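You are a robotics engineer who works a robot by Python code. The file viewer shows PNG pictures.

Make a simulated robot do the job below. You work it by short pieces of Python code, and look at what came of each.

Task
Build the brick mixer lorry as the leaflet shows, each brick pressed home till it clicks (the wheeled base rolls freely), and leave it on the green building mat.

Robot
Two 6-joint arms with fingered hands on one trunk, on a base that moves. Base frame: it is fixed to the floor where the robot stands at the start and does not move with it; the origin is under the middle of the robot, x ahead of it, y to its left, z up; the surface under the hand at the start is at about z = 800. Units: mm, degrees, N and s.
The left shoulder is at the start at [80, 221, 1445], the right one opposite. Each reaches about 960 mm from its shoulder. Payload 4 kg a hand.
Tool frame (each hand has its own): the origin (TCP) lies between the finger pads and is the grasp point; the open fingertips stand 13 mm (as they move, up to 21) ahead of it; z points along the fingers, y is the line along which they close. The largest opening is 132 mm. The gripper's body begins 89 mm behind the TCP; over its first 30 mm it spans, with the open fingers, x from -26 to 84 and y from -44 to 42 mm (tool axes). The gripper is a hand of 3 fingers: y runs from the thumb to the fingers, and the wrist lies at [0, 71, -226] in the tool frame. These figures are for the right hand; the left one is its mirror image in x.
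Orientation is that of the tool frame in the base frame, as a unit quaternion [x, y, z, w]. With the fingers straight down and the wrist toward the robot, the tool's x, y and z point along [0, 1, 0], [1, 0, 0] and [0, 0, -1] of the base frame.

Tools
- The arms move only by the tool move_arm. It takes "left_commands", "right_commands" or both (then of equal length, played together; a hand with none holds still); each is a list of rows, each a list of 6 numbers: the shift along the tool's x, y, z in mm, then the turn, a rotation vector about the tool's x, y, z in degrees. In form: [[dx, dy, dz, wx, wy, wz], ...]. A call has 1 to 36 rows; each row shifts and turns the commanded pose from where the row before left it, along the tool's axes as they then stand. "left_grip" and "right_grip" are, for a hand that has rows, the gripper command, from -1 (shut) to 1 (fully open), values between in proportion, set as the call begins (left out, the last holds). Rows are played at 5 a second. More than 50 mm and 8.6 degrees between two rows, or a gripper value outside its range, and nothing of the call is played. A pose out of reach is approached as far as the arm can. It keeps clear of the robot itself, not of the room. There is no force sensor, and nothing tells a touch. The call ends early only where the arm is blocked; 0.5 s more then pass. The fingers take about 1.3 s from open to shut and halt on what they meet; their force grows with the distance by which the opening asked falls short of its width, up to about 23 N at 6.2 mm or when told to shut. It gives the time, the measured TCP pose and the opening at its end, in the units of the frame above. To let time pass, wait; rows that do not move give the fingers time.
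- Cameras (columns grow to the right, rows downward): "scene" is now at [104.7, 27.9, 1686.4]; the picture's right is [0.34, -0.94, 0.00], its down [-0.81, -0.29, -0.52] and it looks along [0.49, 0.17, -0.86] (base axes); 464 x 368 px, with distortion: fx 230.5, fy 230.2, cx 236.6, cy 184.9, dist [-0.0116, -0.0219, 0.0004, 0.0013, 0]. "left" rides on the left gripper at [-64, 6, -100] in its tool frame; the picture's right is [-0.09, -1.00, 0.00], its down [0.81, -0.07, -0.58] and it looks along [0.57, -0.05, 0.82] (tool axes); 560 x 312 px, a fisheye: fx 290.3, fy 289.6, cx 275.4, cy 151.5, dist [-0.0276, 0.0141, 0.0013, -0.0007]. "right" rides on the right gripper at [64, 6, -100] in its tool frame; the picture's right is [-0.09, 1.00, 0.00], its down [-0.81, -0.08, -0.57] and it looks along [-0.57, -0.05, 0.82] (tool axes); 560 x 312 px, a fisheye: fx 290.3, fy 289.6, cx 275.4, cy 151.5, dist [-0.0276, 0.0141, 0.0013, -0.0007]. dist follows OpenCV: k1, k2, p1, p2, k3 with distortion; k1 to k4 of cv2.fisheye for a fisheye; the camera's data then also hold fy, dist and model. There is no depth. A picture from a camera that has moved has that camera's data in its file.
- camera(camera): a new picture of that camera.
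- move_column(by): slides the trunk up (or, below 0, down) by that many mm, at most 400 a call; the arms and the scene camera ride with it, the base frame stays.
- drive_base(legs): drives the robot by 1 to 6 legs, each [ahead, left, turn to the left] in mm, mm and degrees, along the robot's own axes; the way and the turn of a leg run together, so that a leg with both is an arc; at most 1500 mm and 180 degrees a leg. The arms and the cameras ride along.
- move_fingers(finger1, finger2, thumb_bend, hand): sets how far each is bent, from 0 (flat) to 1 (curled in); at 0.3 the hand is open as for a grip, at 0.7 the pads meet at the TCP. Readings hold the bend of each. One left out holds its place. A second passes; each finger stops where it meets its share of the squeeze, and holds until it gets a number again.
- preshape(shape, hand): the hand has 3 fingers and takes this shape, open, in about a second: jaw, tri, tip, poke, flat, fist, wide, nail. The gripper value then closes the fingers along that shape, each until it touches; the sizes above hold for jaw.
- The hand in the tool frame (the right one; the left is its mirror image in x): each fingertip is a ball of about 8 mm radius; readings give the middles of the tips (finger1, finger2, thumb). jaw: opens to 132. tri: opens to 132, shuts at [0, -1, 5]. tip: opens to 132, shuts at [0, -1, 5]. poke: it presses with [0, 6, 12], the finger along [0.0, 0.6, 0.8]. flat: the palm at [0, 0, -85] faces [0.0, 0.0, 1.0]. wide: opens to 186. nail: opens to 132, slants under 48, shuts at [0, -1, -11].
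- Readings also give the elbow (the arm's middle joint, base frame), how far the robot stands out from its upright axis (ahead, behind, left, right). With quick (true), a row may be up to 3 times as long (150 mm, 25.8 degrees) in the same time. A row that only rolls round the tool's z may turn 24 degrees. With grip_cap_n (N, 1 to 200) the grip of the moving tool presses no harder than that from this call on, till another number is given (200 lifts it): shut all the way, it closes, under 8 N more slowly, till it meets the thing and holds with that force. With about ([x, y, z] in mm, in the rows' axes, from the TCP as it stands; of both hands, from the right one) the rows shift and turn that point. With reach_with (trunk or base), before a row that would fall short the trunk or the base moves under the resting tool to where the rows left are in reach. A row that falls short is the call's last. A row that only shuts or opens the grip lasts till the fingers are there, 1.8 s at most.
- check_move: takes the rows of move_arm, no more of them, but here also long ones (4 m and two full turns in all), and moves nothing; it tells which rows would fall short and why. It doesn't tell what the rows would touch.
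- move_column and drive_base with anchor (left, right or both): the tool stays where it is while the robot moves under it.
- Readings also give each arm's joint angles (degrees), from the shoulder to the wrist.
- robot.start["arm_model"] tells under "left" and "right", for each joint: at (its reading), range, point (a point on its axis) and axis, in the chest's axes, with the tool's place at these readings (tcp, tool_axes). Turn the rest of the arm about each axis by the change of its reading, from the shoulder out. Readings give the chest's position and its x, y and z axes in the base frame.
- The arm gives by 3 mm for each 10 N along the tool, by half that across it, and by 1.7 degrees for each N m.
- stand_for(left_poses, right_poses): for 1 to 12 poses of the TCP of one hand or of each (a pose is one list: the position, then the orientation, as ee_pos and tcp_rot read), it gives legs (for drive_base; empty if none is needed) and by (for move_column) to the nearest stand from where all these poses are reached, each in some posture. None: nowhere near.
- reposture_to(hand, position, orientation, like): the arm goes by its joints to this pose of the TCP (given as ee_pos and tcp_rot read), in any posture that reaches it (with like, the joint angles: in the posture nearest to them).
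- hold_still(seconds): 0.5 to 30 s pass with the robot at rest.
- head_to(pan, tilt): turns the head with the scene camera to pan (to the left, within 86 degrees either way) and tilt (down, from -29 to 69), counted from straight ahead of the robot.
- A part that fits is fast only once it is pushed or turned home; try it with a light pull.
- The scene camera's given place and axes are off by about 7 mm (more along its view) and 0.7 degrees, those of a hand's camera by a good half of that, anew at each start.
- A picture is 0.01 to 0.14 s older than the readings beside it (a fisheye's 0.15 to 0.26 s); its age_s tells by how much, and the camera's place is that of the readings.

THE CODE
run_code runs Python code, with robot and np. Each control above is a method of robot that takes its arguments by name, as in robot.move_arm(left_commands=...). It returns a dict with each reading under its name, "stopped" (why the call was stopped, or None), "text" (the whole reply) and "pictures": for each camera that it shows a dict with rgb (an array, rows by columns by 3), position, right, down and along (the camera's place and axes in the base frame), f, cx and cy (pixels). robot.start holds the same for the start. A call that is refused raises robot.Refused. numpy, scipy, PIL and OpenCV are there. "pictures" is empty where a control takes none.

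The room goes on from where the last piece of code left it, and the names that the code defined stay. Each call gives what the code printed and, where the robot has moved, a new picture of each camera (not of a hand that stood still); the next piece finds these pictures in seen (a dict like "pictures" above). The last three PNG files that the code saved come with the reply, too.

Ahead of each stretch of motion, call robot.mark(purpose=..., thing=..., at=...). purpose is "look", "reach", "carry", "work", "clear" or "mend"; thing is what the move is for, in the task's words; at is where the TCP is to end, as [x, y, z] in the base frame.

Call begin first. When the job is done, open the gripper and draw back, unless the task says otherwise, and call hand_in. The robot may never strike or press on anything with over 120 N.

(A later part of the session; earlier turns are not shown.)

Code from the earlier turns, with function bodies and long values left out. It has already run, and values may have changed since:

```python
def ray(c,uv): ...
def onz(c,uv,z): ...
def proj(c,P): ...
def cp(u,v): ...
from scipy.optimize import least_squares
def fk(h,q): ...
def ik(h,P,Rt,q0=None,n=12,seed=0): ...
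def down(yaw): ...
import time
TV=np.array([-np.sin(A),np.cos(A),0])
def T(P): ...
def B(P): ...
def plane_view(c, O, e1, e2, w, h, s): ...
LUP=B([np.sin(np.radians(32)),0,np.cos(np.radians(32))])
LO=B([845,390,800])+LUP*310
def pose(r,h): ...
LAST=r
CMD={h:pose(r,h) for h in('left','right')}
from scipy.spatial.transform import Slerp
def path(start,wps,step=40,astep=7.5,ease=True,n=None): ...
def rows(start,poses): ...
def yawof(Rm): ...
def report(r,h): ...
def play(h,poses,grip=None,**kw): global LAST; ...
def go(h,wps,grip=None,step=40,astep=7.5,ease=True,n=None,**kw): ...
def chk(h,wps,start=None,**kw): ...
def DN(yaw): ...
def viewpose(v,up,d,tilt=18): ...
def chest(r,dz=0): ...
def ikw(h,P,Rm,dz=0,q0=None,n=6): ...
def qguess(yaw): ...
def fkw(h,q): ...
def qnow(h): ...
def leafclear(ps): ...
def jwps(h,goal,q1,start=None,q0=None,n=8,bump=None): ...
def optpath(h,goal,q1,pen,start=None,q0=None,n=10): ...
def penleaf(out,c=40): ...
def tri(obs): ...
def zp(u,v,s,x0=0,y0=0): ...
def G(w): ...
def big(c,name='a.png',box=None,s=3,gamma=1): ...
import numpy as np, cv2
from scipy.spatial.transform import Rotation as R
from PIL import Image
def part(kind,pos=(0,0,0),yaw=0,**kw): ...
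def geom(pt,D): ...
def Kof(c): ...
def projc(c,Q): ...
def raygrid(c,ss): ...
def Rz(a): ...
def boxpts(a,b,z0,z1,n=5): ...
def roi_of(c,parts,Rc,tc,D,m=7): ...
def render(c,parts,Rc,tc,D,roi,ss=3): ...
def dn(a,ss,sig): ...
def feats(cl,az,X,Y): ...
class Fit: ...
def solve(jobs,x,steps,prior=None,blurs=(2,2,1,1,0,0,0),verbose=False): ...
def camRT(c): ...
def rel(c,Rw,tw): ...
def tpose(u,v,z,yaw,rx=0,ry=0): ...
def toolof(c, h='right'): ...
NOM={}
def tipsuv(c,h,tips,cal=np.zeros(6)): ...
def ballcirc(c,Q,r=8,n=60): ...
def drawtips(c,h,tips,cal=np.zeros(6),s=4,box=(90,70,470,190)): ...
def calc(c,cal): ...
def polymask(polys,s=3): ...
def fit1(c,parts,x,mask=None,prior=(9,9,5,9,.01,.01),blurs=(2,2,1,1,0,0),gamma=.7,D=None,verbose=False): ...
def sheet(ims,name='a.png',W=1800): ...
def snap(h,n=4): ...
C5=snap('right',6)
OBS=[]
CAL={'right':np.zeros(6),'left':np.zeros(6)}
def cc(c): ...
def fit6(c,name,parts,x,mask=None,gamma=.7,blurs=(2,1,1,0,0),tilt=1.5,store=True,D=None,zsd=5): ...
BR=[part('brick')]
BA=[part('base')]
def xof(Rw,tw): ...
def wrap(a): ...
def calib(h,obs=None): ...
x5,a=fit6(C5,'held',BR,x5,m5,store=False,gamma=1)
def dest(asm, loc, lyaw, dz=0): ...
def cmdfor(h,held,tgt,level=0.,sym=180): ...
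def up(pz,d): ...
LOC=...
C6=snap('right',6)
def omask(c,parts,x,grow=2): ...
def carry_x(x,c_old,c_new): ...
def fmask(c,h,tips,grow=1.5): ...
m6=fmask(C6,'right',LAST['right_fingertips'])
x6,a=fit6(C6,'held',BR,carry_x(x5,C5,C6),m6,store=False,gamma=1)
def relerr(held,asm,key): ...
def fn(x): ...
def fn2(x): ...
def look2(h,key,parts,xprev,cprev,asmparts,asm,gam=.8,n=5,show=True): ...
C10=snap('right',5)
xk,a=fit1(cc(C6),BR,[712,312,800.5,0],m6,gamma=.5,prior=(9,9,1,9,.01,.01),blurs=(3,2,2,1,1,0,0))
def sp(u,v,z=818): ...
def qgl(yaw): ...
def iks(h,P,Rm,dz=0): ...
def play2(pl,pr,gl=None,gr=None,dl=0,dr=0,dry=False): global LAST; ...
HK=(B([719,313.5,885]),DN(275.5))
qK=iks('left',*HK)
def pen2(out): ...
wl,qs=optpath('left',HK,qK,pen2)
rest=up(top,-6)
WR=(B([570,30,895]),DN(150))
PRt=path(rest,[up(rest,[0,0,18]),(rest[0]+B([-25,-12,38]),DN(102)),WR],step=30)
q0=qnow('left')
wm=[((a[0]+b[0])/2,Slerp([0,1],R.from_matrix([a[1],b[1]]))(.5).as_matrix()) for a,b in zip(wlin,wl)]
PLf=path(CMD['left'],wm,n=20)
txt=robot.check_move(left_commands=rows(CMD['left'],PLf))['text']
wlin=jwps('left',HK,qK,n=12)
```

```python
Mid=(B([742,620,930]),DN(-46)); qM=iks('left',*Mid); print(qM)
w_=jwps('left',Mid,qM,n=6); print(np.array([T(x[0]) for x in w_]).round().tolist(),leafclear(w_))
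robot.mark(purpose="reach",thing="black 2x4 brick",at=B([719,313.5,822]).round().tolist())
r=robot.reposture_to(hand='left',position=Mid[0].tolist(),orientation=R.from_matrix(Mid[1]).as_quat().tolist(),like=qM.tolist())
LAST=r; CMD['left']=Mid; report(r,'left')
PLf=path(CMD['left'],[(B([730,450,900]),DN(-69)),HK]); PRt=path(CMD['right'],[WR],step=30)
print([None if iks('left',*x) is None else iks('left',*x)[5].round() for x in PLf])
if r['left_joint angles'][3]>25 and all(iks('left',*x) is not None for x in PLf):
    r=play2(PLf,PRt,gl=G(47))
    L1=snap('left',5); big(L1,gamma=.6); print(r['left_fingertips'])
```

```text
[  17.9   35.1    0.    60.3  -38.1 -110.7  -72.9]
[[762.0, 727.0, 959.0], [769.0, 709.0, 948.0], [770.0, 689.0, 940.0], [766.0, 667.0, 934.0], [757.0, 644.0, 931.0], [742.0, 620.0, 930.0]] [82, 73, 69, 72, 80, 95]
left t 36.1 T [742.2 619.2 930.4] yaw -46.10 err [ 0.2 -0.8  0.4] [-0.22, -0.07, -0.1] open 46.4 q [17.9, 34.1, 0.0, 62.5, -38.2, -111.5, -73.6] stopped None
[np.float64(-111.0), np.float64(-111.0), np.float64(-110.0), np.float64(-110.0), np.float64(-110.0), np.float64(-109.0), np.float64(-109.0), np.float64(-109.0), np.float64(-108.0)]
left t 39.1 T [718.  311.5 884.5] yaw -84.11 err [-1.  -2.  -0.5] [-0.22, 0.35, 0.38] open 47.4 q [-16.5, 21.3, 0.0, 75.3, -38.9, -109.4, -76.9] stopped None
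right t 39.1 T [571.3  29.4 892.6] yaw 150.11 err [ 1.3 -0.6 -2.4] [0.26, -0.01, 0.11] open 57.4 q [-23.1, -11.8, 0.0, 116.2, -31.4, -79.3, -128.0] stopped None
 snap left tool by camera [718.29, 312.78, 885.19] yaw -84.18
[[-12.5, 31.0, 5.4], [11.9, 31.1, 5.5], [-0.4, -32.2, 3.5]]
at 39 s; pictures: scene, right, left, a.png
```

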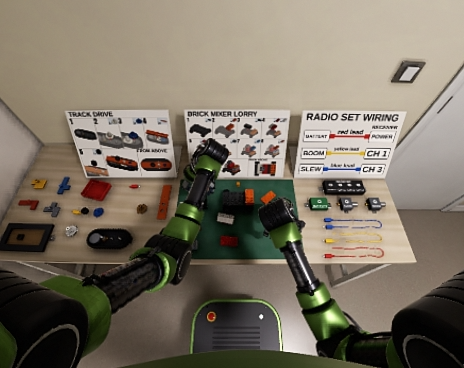

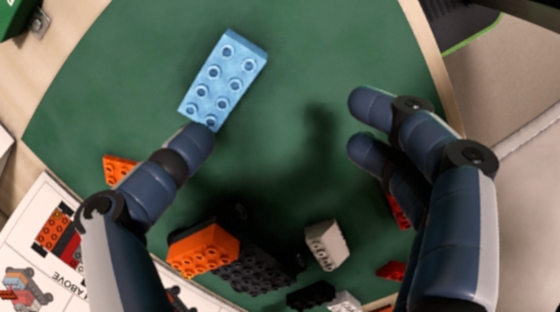

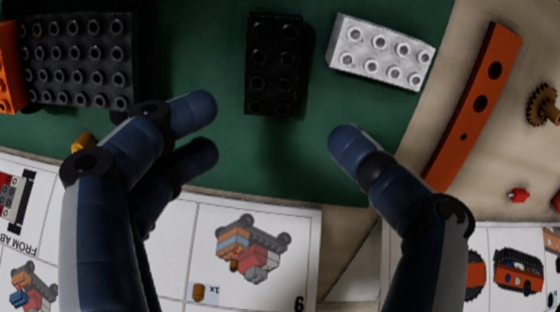

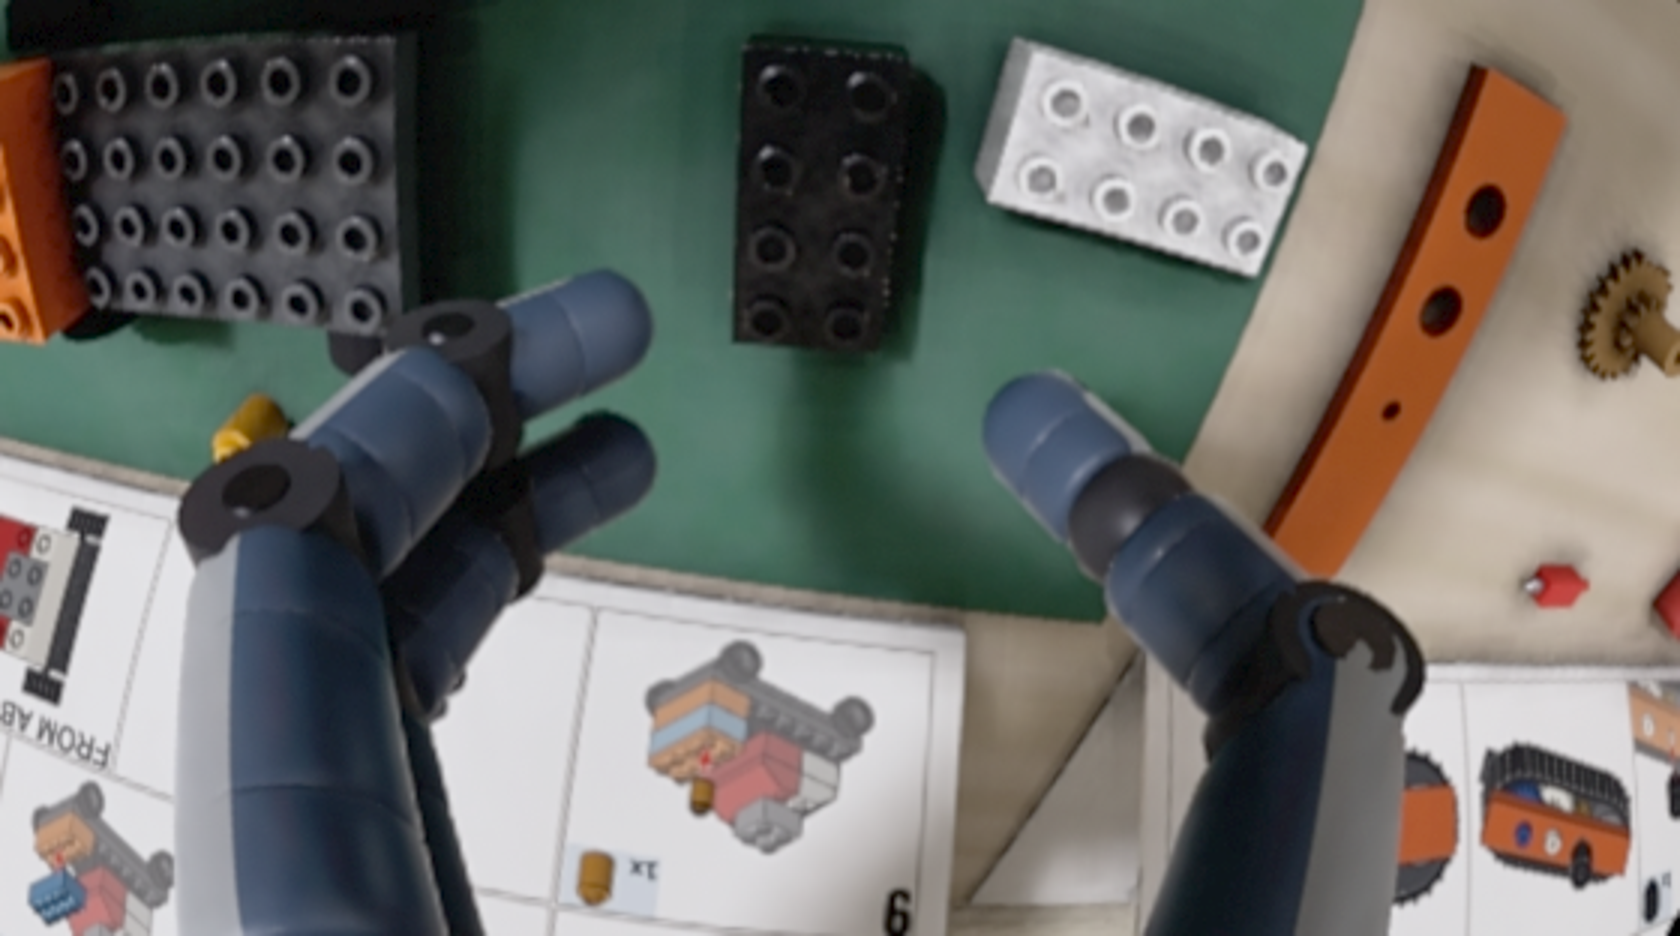

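```python
R2=snap('right',5); mR2=fmask(R2,'right',LAST['right_fingertips'])
mL1=fmask(L1,'left',LAST['left_fingertips'])
def asmparts(keys):
    kind={'redS':'slope','whiteS':'slope','plate':'plate','grey':'b22','yellow':'round'}
    return [part('base')]+[part(kind.get(k,'brick'),LOC[k][0],LOC[k][1]) for k in keys]
A1=asmparts(['orange']); ims=[]
xk1,a=fit6(L1,'black',BR,[714,312.8,800.5,5.5],mL1,gamma=.5,blurs=(4,3,2,2,1,1,0,0)); ims.append(a)
print(T(onz(L1,[zp(*x,3) for x in [(1030,45),(1307,146),(1256,275),(987,200)]],820)))
xw1,a=fit6(L1,'white',BR,[692,378,800.5,89],mL1,gamma=1,blurs=(4,3,2,2,1,1,0,0)); ims.append(a)
xa1,a=fit6(L1,'base1',A1,[717,164,823,90.5],mL1,gamma=.6,blurs=(4,3,2,2,1,1,0,0)); ims.append(a)
xa2,a=fit6(R2,'base1',A1,[717,164,823,90.5],mR2,gamma=.6,blurs=(3,2,2,1,1,0,0)); ims.append(a)
_,a=fit6(R2,'blue',BR,[606.5,12.5,800.3,19],mR2,gamma=1,blurs=(2,2,1,1,0,0)); ims.append(a)
sheet(ims)
g=lambda a:(255*(a/255.)**.7).astype(np.uint8)
sheet([g(plane_view(L1,LO-LUP*215,-TV,-LUP,130,100,7)),g(plane_view(R2,LO-LUP*215-TV*270,-TV,-LUP,170,100,5)),g(plane_view(C10,LO-LUP*215-TV*130,-TV,-LUP,260,100,6))],'b.png')
Image.fromarray(drawtips(L1,'left',LAST['left_fingertips'])).save('c.png')
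```

```text
snap right tool by camera [570.78, 28.68, 892.42] yaw 150.03
black [707.78, 314.19, 807.28, 6.47, 0.47, 7.98] sd [0.23, 0.2, 0.45, 0.18, 0.59, 0.47] rms 18.3
[[669.5 341.4 820. ]
 [671.1 406.6 820. ]
 [703.  406.2 820. ]
 [702.4 341.4 820. ]]
white [686.7, 375.01, 806.22, 89.53, -0.59, 6.79] sd [0.12, 0.27, 0.44, 0.19, 0.45, 0.4] rms 37.9
base1 [717.17, 163.41, 825.83, 92.02, 0.5, -0.33] sd [0.05, 0.09, 0.09, 0.05, 0.08, 0.11] rms 19.6
base1 [714.8, 163.03, 822.65, 90.54, -0.43, -0.14] sd [0.13, 0.12, 0.12, 0.11, 0.1, 0.15] rms 14.9
blue [605.5, 12.91, 799.81, 19.12, 0.78, -0.53] sd [0.07, 0.09, 0.12, 0.06, 0.26, 0.17] rms 16.3
at 39 s; pictures: a.png, b.png, c.png
```

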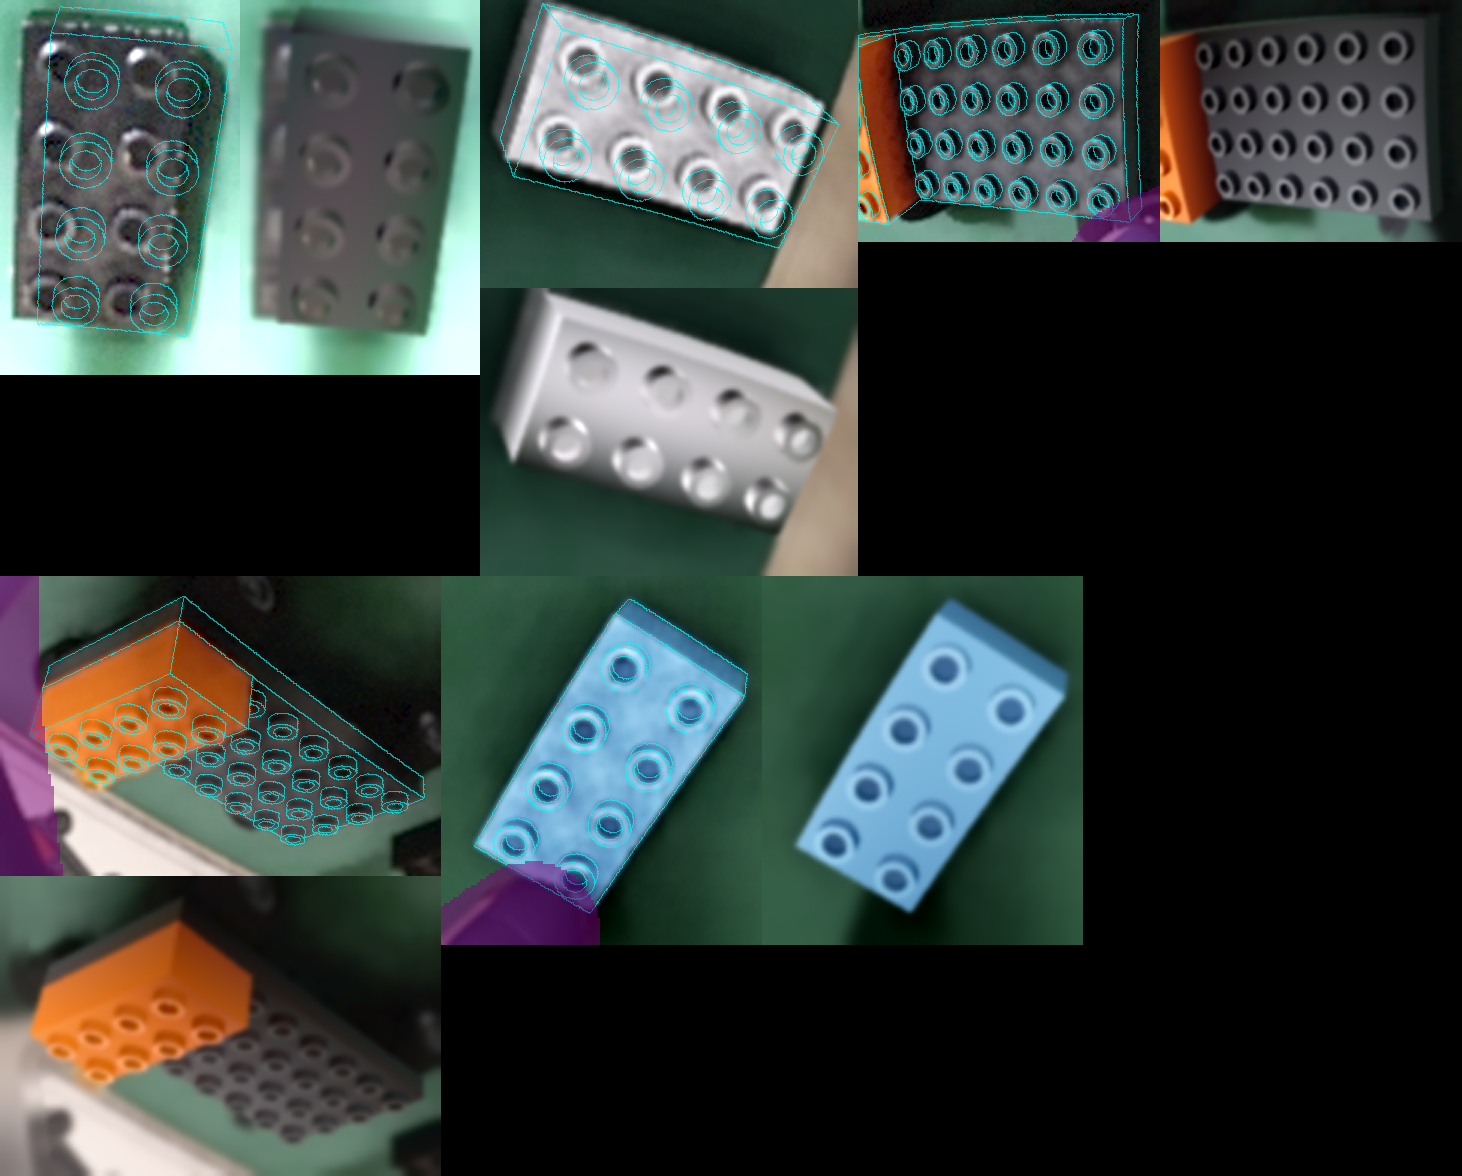

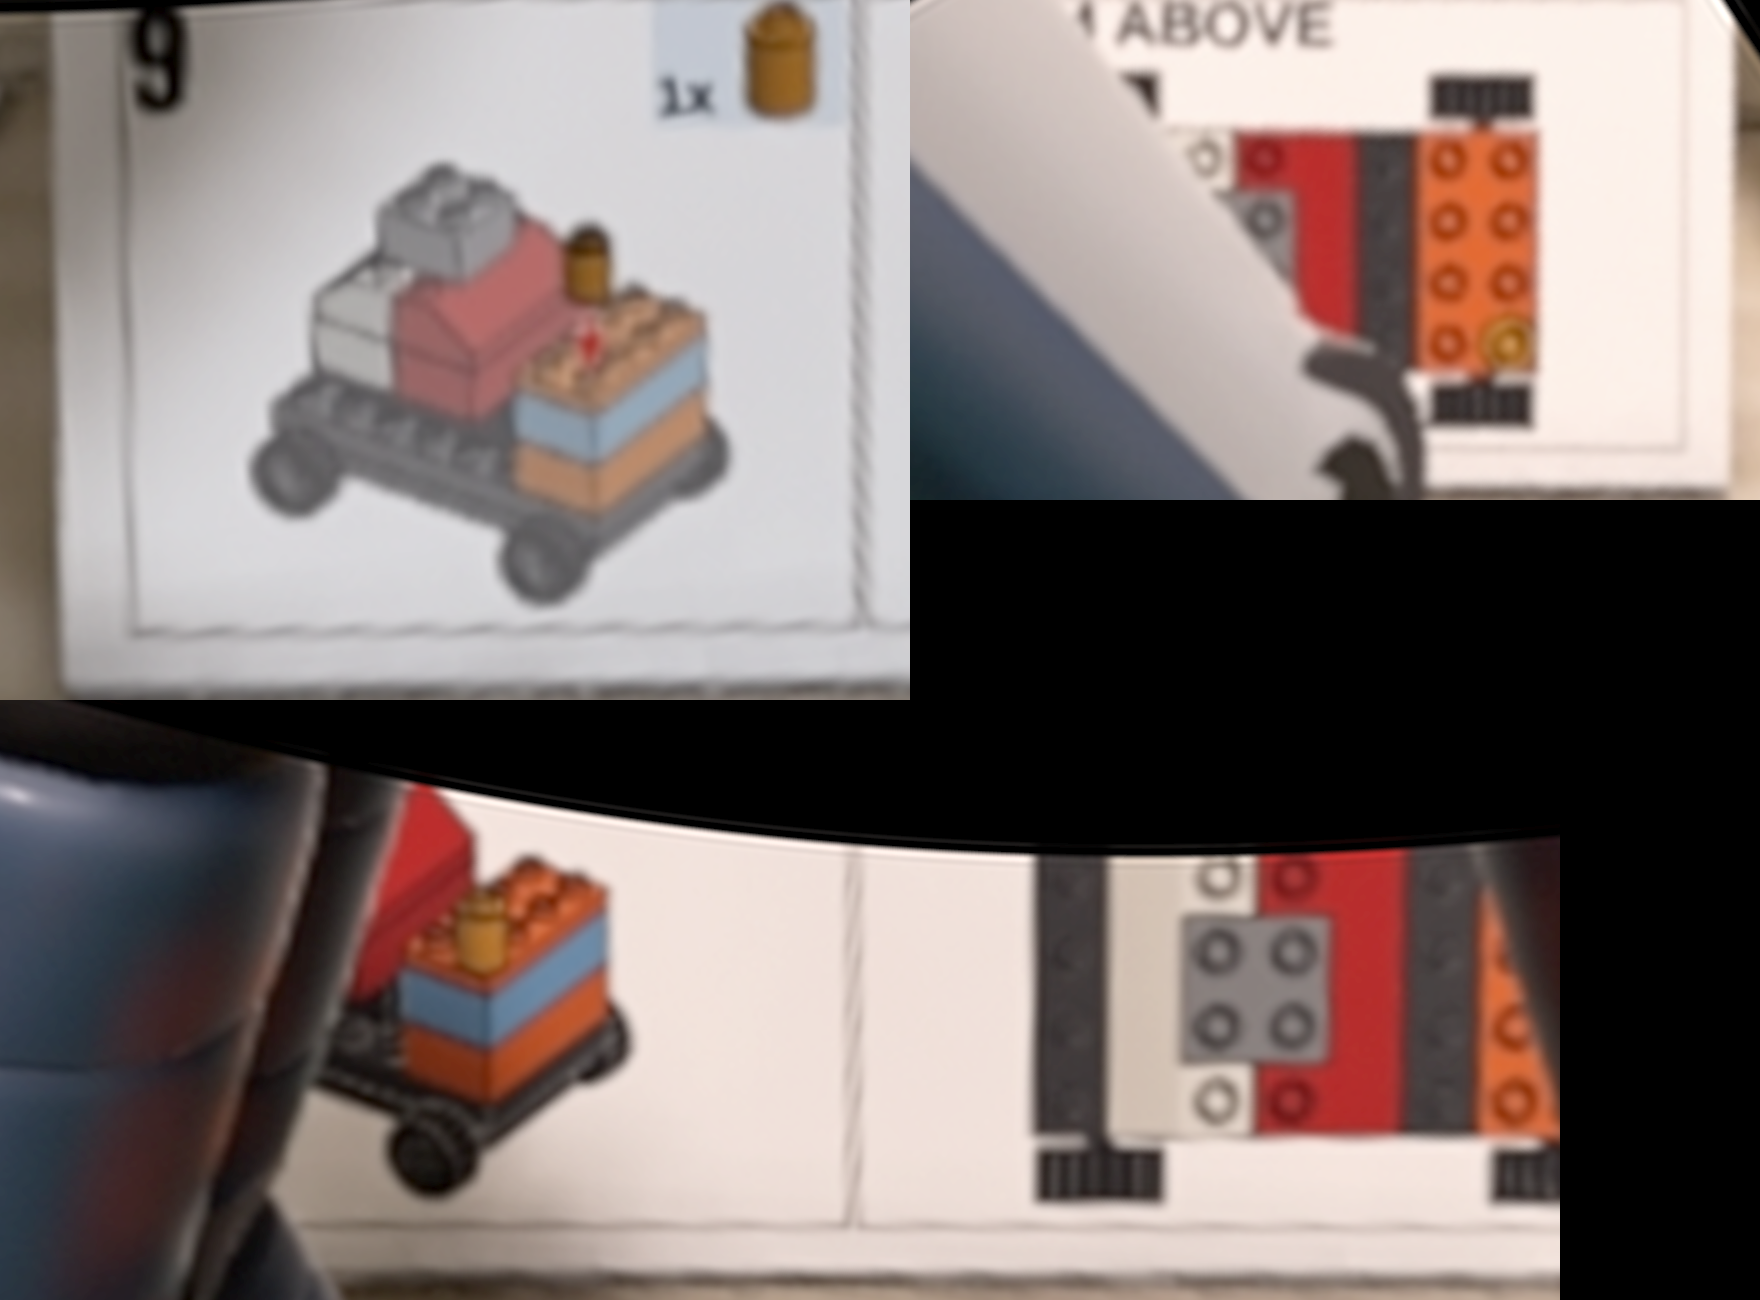

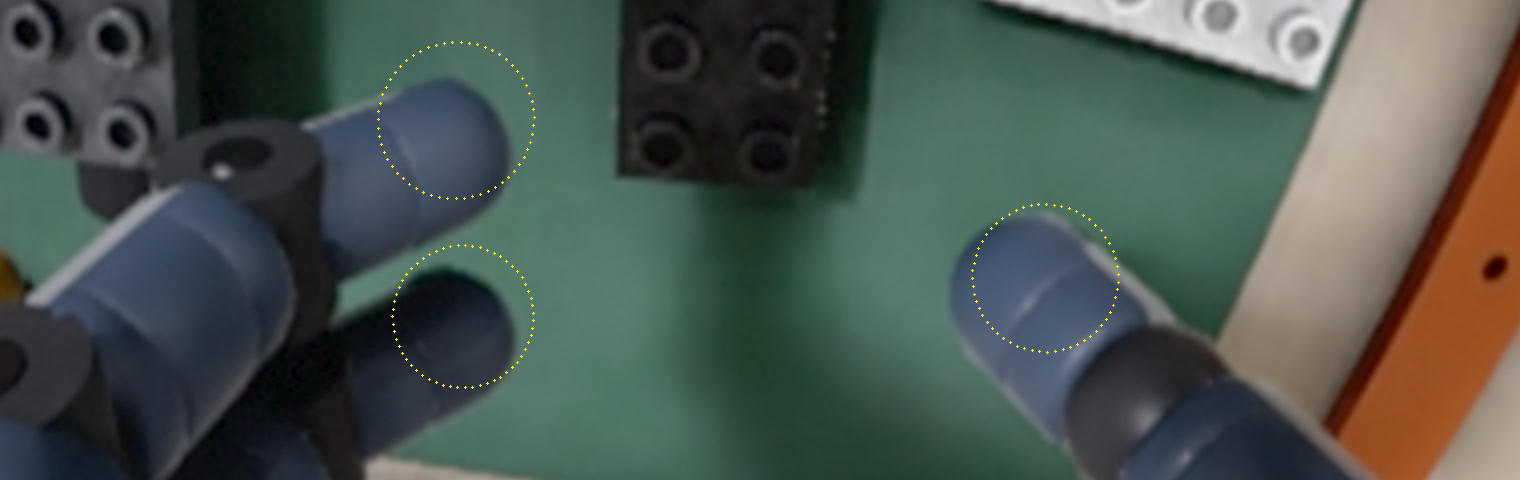

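```python
OBS[:]=[o for o in OBS if not(o['c'] is L1 and o['name'] in('black','white'))]
def init4(c,pts,z,s=3,H=19.2):
    # pts: top corners, the first two along a long side
    q=T(onz(cc(c),[zp(*x,s) for x in pts],z)); d=q[1]-q[0]+q[2]-q[3]; x=[*q.mean(0)[:2],z-H,np.degrees(np.arctan2(d[1],d[0]))]
    print('init',np.round(x,1),'len',np.linalg.norm(d)/2); return x
ims=[]
xk1,a=fit6(L1,'black',BR,init4(L1,[(742,47),(733,340),(878,350),(909,58)],821),mL1,gamma=.5,blurs=(1.5,1,1,0,0,0),tilt=.7); ims.append(a)
xw1,a=fit6(L1,'white',BR,init4(L1,[(1030,45),(1307,146),(1256,275),(987,200)],821),mL1,gamma=1,blurs=(1.5,1,1,0,0,0),tilt=.7); ims.append(a)
xk0,a=fit6(C6,'black',BR,xk,m6,gamma=.5,blurs=(1,1,0,0,0),tilt=.7); ims.append(a)
xk0,a=fit6(C10,'black',BR,xk,m6,gamma=.5,blurs=(2,1,1,0,0,0),tilt=.7); ims.append(a)
sheet(ims)
```

```text
init [710.5 308.1 801.8   7.2] len 62.5676163724551
black [711.19, 308.58, 800.53, 6.62, 0.61, 0.52] sd [0.11, 0.11, 0.23, 0.12, 0.34, 0.27] rms 13.4
init [686.3 373.5 801.8  89. ] len 64.57069603137471
white [686.46, 373.21, 802.7, 89.19, -0.14, -0.12] sd [0.06, 0.08, 0.12, 0.06, 0.12, 0.16] rms 18.6
black [713.96, 313.16, 798.57, 5.36, -0.75, -0.06] sd [0.07, 0.13, 0.11, 0.18, 0.22, 0.16] rms 12.6
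black [713.63, 312.76, 800.81, 5.39, -0.39, 0.2] sd [0.08, 0.15, 0.13, 0.21, 0.25, 0.19] rms 12.4
at 39 s; pictures: a.png
```

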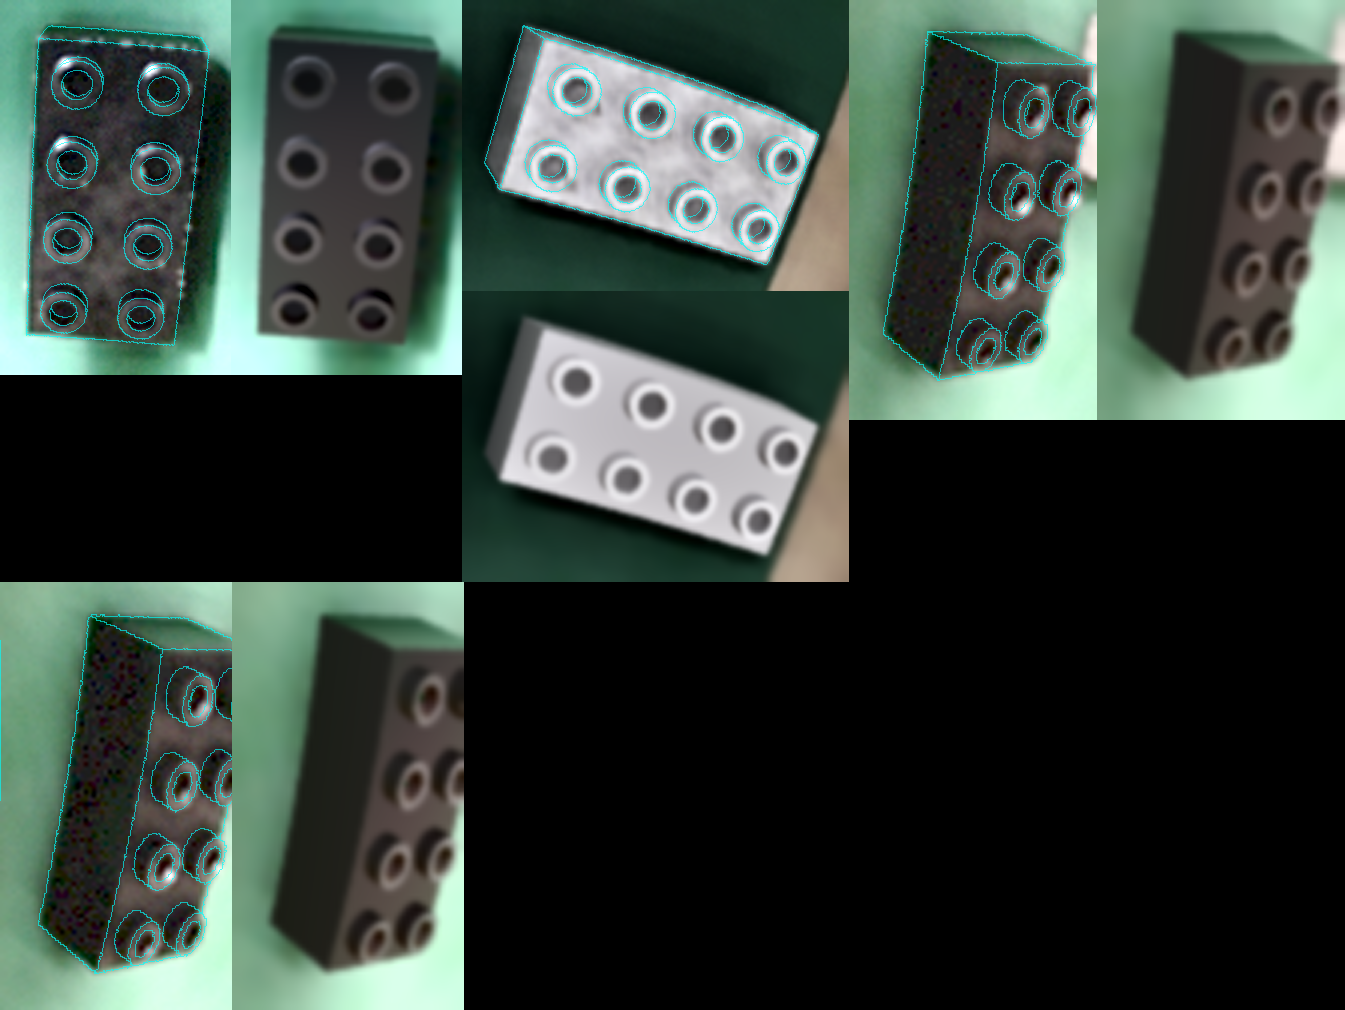

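```python
def calib2():
    obs=OBS; names=sorted({o['name'] for o in obs}); pics=[]
    for o in obs:
        if not any(o['c'] is q for q in pics): pics.append(o['c'])
    n0=14; n1=n0+4*len(names); x0=np.zeros(n1+6*len(pics)); x0[12]=800.5; x0[13]=823; x0[:6]=CAL['right']; x0[6:12]=CAL['left']
    for i,n in enumerate(names): x0[n0+4*i:n0+4*i+4]=[o['x'][:4] for o in obs if o['name']==n][-1]
    for o in obs:
        o['rel']=rel(calc(o['c'],o['cal']),*tpose(*o['x'])); d=np.linalg.norm(o['rel'][1]); dv=T(tpose(*o['x'])[1]-o['c']['position'])/d
        Cv=np.linalg.inv(o['H'])*2; Cv[:3,:3]+=np.eye(3)*.15**2+np.outer(dv,dv)*(d*d/150**2*.5)**2; Cv[3:,3:]+=np.diag([.12,.3,.3])**2
        o['W']=np.linalg.cholesky(np.linalg.inv(Cv)).T; o['i']=names.index(o['name']); o['j']=[k for k,q in enumerate(pics) if q is o['c']][0]
    def f(x):
        res=[x[:12]/np.tile([2.5,2.5,2.5,.5,.5,.5],2),[(x[12]-801)/2],(x[n1:].reshape(-1,6)/[.6,.6,.6,.1,.1,.1]).ravel()]
        for i,n in enumerate(names): res.append([(x[n0+4*i+2]-x[13 if n.startswith('base') else 12])/.05])
        cams=[camRT(calc(q,(x[:6] if q['hand']=='right' else x[6:12])+x[n1+6*j:n1+6*j+6])) for j,q in enumerate(pics)]
        for o in obs:
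            i=o['i']; Rc,pc=cams[o['j']]; e=xof(Rc@o['rel'][0],pc+Rc@o['rel'][1])-np.r_[x[n0+4*i:n0+4*i+4],0,0]; e[3]=wrap(e[3]); res.append(o['W']@e)
        for h,c,xh,cal,yy in HELD:   # gripped parts: centred between the tips, square to the hand
            Rr,tr=rel(calc(c,cal),*tpose(*xh)); Rc,pc=camRT(calc(c,x[:6] if h=='right' else x[6:12])); P,Rt=toolof(c,h)
            mid=Rt.T@(pc+Rc@(tr+Rr@[0,0,15])-P); ax=Rt.T@Rc@Rr[:,0]; res.append([(mid[1]-yy)/.7,((np.degrees(np.arctan2(ax[1],ax[0]))+45)%90-45)/.5])
        return np.concatenate(res)
    s=least_squares(f,x0,loss='soft_l1',f_scale=2,max_nfev=12); sd=np.sqrt(np.diag(np.linalg.inv(s.jac.T@s.jac)))
    print('R',np.round(s.x[:6],2).tolist(),'L',np.round(s.x[6:12],2).tolist(),'z',s.x[12:14],'sd',np.round(sd[:14],2).tolist(),'chi',np.sqrt(np.mean(s.fun**2)).round(2))
    out={n:s.x[n0+4*i:n0+4*i+4] for i,n in enumerate(names)}; print({n:np.round(v,1).tolist() for n,v in out.items()})
    CAL['right']=s.x[:6].copy(); CAL['left']=s.x[6:12].copy(); return s.x[12],s.x[13],out
HELD=[('right',C5,x5,CAL['right'].copy(),-.5)]
OBS[:]=[o for o in OBS if not(o['c'] is C6 and o['name']=='base0')]
_=fit6(C6,'base0',BA,[717.8,163.2,822.5,90.35],m6|omask(C6,BR,x6),gamma=.8,tilt=.3,blurs=(1,1,0,0))
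t0=time.time(); ZM,ZB,POS=calib2(); print(time.time()-t0)
def tipsuv(c,h,tips,cal=None):
    Rtc,ptc=NOM[h]; cal=CAL[h]; return (np.array(tips)-(ptc+Rtc@cal[:3]))@(Rtc@R.from_rotvec(np.radians(cal[3:])).as_matrix())
Image.fromarray(np.concatenate([drawtips(L1,'left',LAST['left_fingertips']),drawtips(R2,'right',LAST['right_fingertips'])])).save('c.png')
```

```text
base0 [718.24, 163.54, 822.14, 90.51, 0.19, -0.61] sd [0.05, 0.07, 0.14, 0.05, 0.12, 0.15] rms 16.6
R [-0.79, 1.65, -0.36, 0.3, 0.1, -0.18] L [0.4, -0.43, 0.79, 0.0, -0.23, 0.74] z [800.5 823.1] sd [0.63, 0.96, 1.19, 0.08, 0.13, 0.17, 1.24, 1.41, 1.46, 0.23, 0.24, 0.25, 1.38, 1.39] chi 1.37
{'base0': [716.7, 162.6, 823.1, 90.6], 'base1': [715.4, 163.4, 823.1, 91.0], 'black': [711.8, 311.1, 800.5, 5.7], 'blue': [606.2, 12.8, 800.5, 19.2], 'or0': [555.4, 89.2, 800.5, 16.0], 'or1': [598.5, 80.1, 800.5, 4.0], 'or2': [639.7, 77.7, 800.5, 6.8], 'plate': [735.1, 32.7, 800.5, -49.3], 'white': [687.4, 374.7, 799.9, 88.4]}
10.662652254104614
at 39 s; pictures: c.png
```

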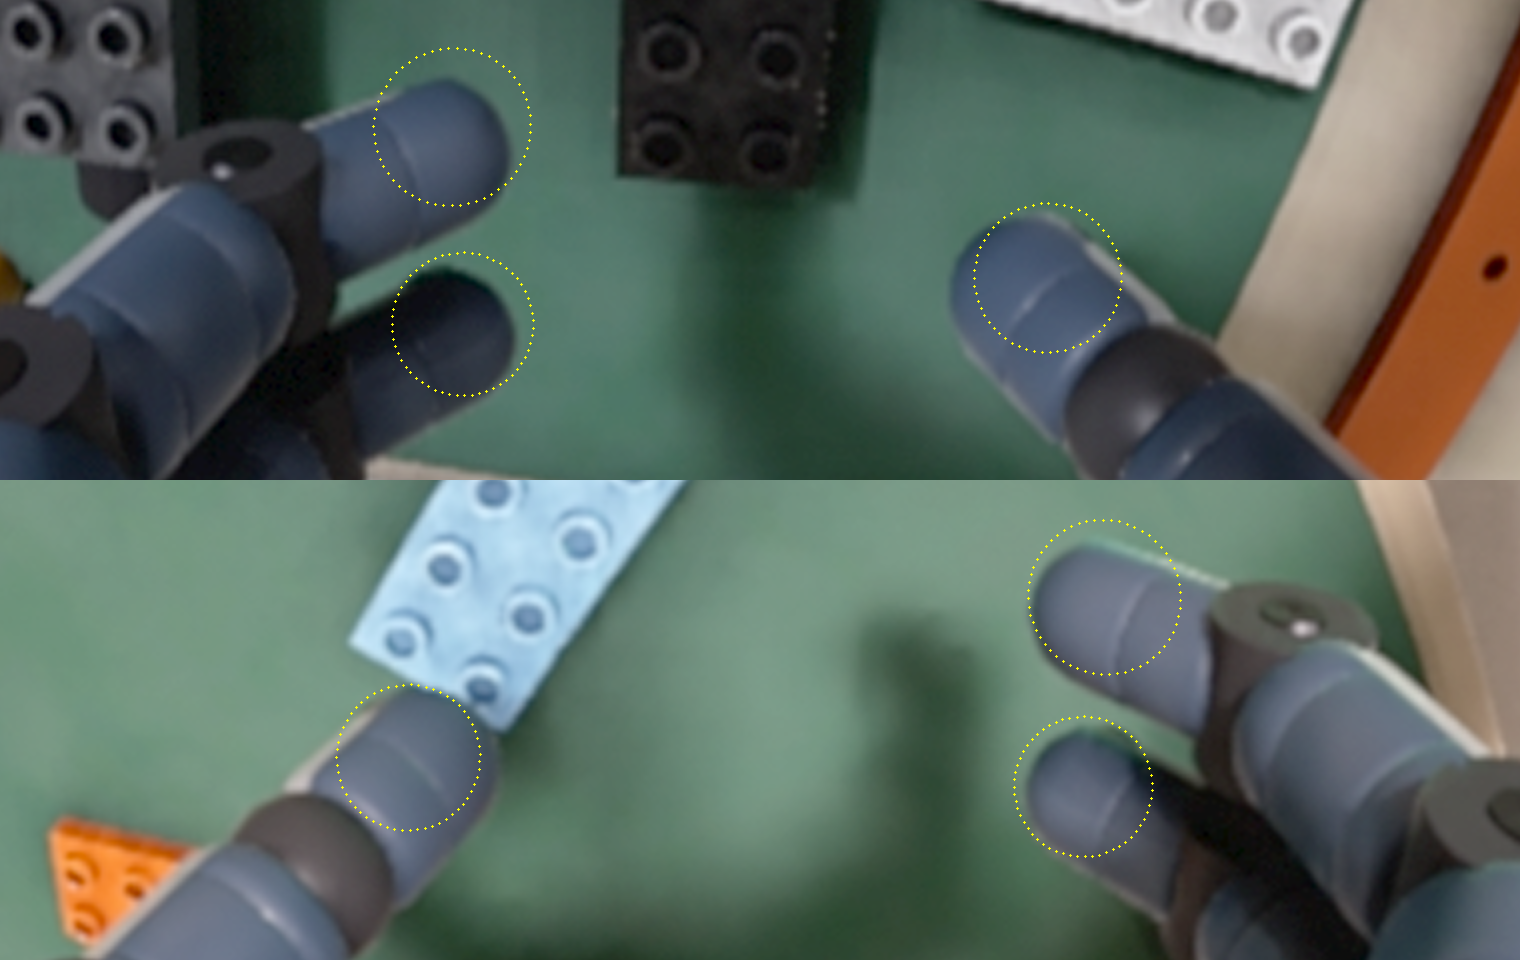

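```python
xk=POS['black']; ek=np.array([np.cos(np.radians(xk[3])),np.sin(np.radians(xk[3])),0])
off=B([.6,1.2,0])   # the arm stands this far short of its aim here
GK=(B(np.r_[xk[:2],822.3]+ek*5.5+[0,-1.5,0])+off,DN(270+xk[3]-.3))
r=go('left',[up(GK,30),GK],step=20,grip=G(43))
L2=snap('left',4); m=fmask(L2,'left',r['left_fingertips'])
xk2,a=fit6(L2,'black',BR,xk,m,gamma=.5,tilt=.7); xw2,b=fit6(L2,'white',BR,POS['white'],m,gamma=1,tilt=.7); sheet([a,b],'b.png'); big(L2,gamma=.6)
```

```text
left t 40.3 T [717.3 310.6 821.7] yaw -84.59 err [-0.6 -0.7 -0.6] [0.01, 0.23, 0.06] open 42.1 q [-16.6, 22.0, 0.0, 63.7, -37.2, -100.6, -70.2] stopped None
 snap left tool by camera [716.31, 312.64, 823.02] yaw -84.62
black [708.51, 309.4, 805.86, 5.93, -2.1, 3.46] sd [0.1, 0.11, 0.18, 0.12, 0.32, 0.26] rms 18.3
white [686.75, 374.48, 798.63, 88.37, 0.14, -0.16] sd [0.03, 0.06, 0.06, 0.04, 0.07, 0.1] rms 20.7
at 40 s; pictures: scene, left, b.png, a.png
```

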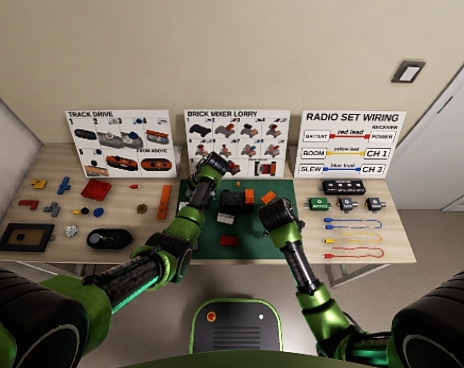

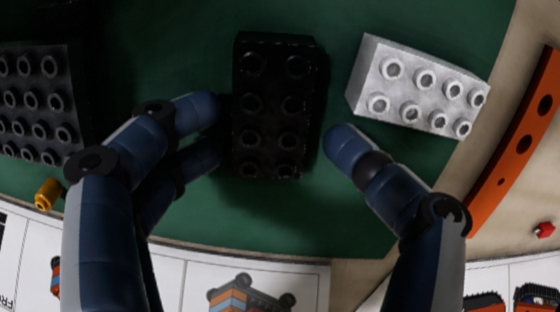

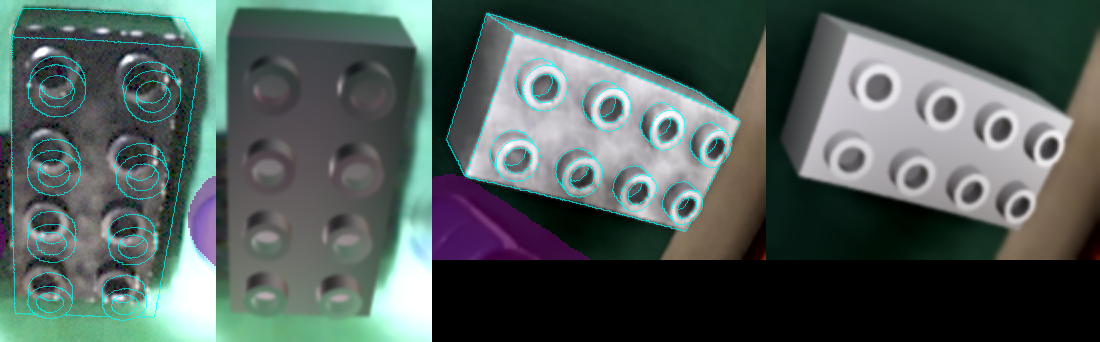

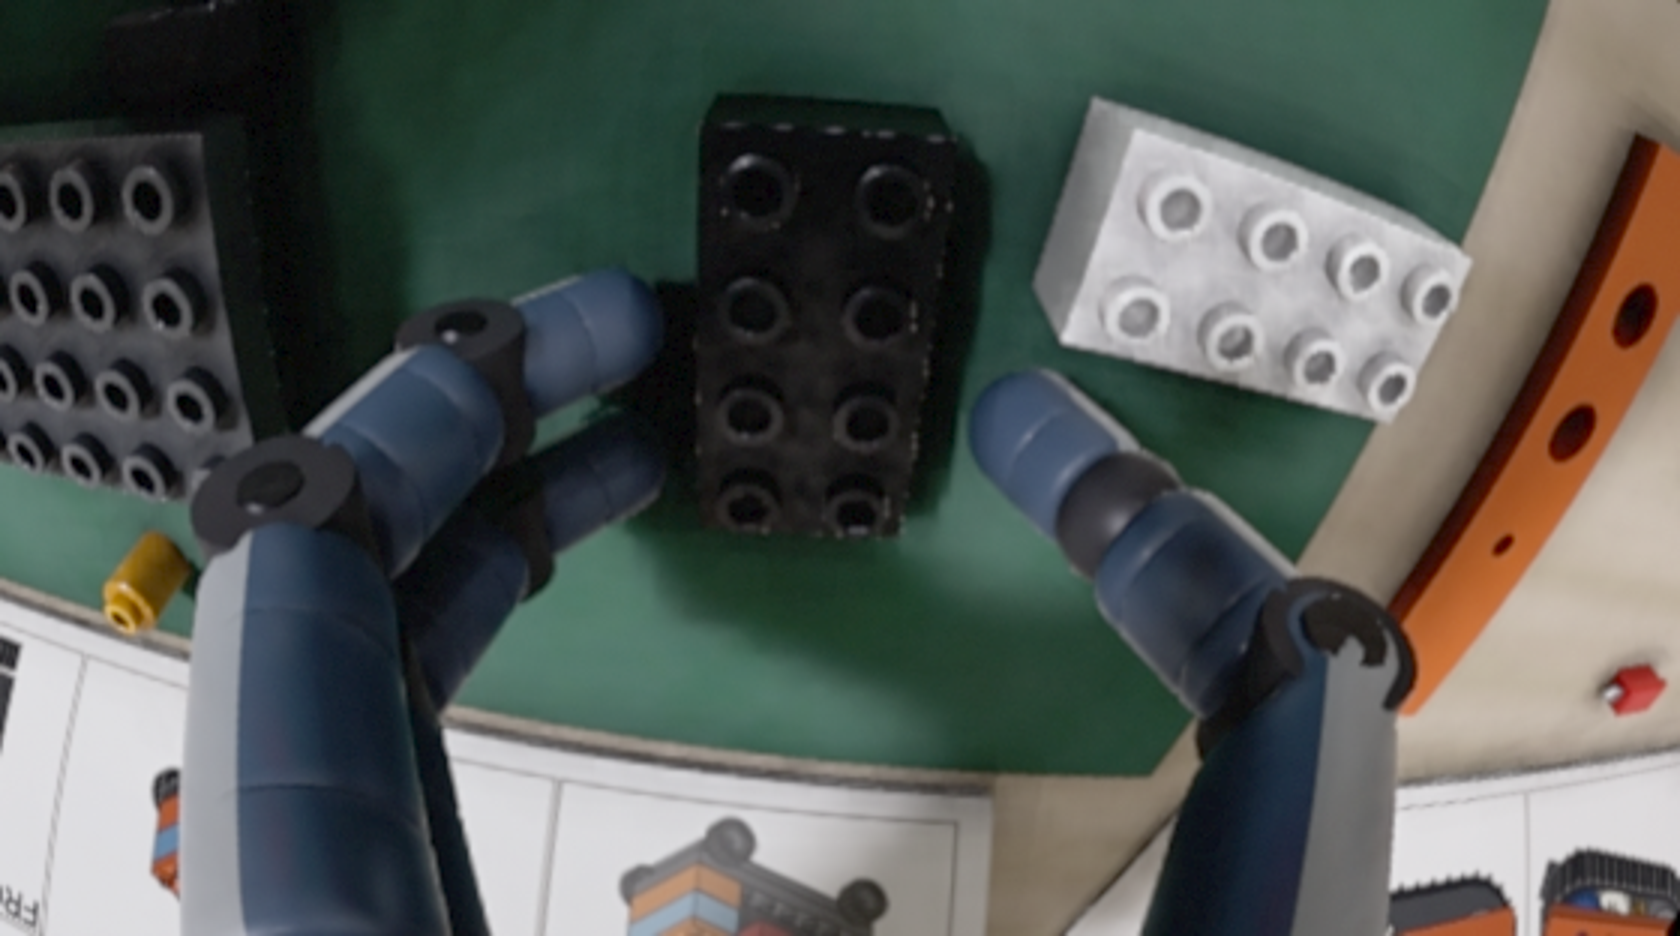

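```python
OBS[:]=[o for o in OBS if not(o['c'] is L2 and o['name']=='black')]
xk2,a=fit6(L2,'black',BR,init4(L2,[(701,124),(699,530),(900,535),(957,140)],818),m,gamma=.5,tilt=.5,blurs=(1.5,1,1,0,0,0))
GK2=(GK[0]+B(-ek*3.5+[0,0,-.5]),GK[1])
r=play('left',[GK2]+[GK2]*3,grip=-1); print(r['left_fingertips'])
L3=snap('left',6); m=fmask(L3,'left',r['left_fingertips'])
xk3,b=fit6(L3,'held',BR,xk2,m,gamma=.5,tilt=1.5,store=False); xw3,d=fit6(L3,'white',BR,xw2,m,gamma=1,tilt=.7,store=False); sheet([a,b,d],'b.png'); big(L3,gamma=.5)
```

```text
init [709.9 308.9 798.8   5.8] len 62.87012201097612
black [710.47, 308.87, 797.86, 5.71, -0.04, -0.38] sd [0.06, 0.07, 0.1, 0.07, 0.21, 0.14] rms 13.5
left t 41.6 T [715.1 312.  821.5] yaw -84.59 err [ 0.7  1.1 -0.3] [-0.11, 0.12, 0.06] open 28.2 q [-16.7, 21.5, 0.0, 64.4, -37.2, -100.7, -70.1] stopped None
[[-10.9, 20.5, 5.1], [11.6, 21.2, 5.0], [0.6, -21.3, 2.7]]
 snap left tool by camera [713.98, 312.3, 821.68] yaw -84.65
held [710.74, 310.65, 798.33, 5.25, 1.58, 0.37] sd [0.08, 0.14, 0.17, 0.12, 0.39, 0.21] rms 17.0
white [687.77, 374.13, 801.72, 88.49, 0.34, 0.04] sd [0.05, 0.09, 0.1, 0.07, 0.11, 0.14] rms 28.2
at 42 s; pictures: scene, left, b.png, a.png
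```

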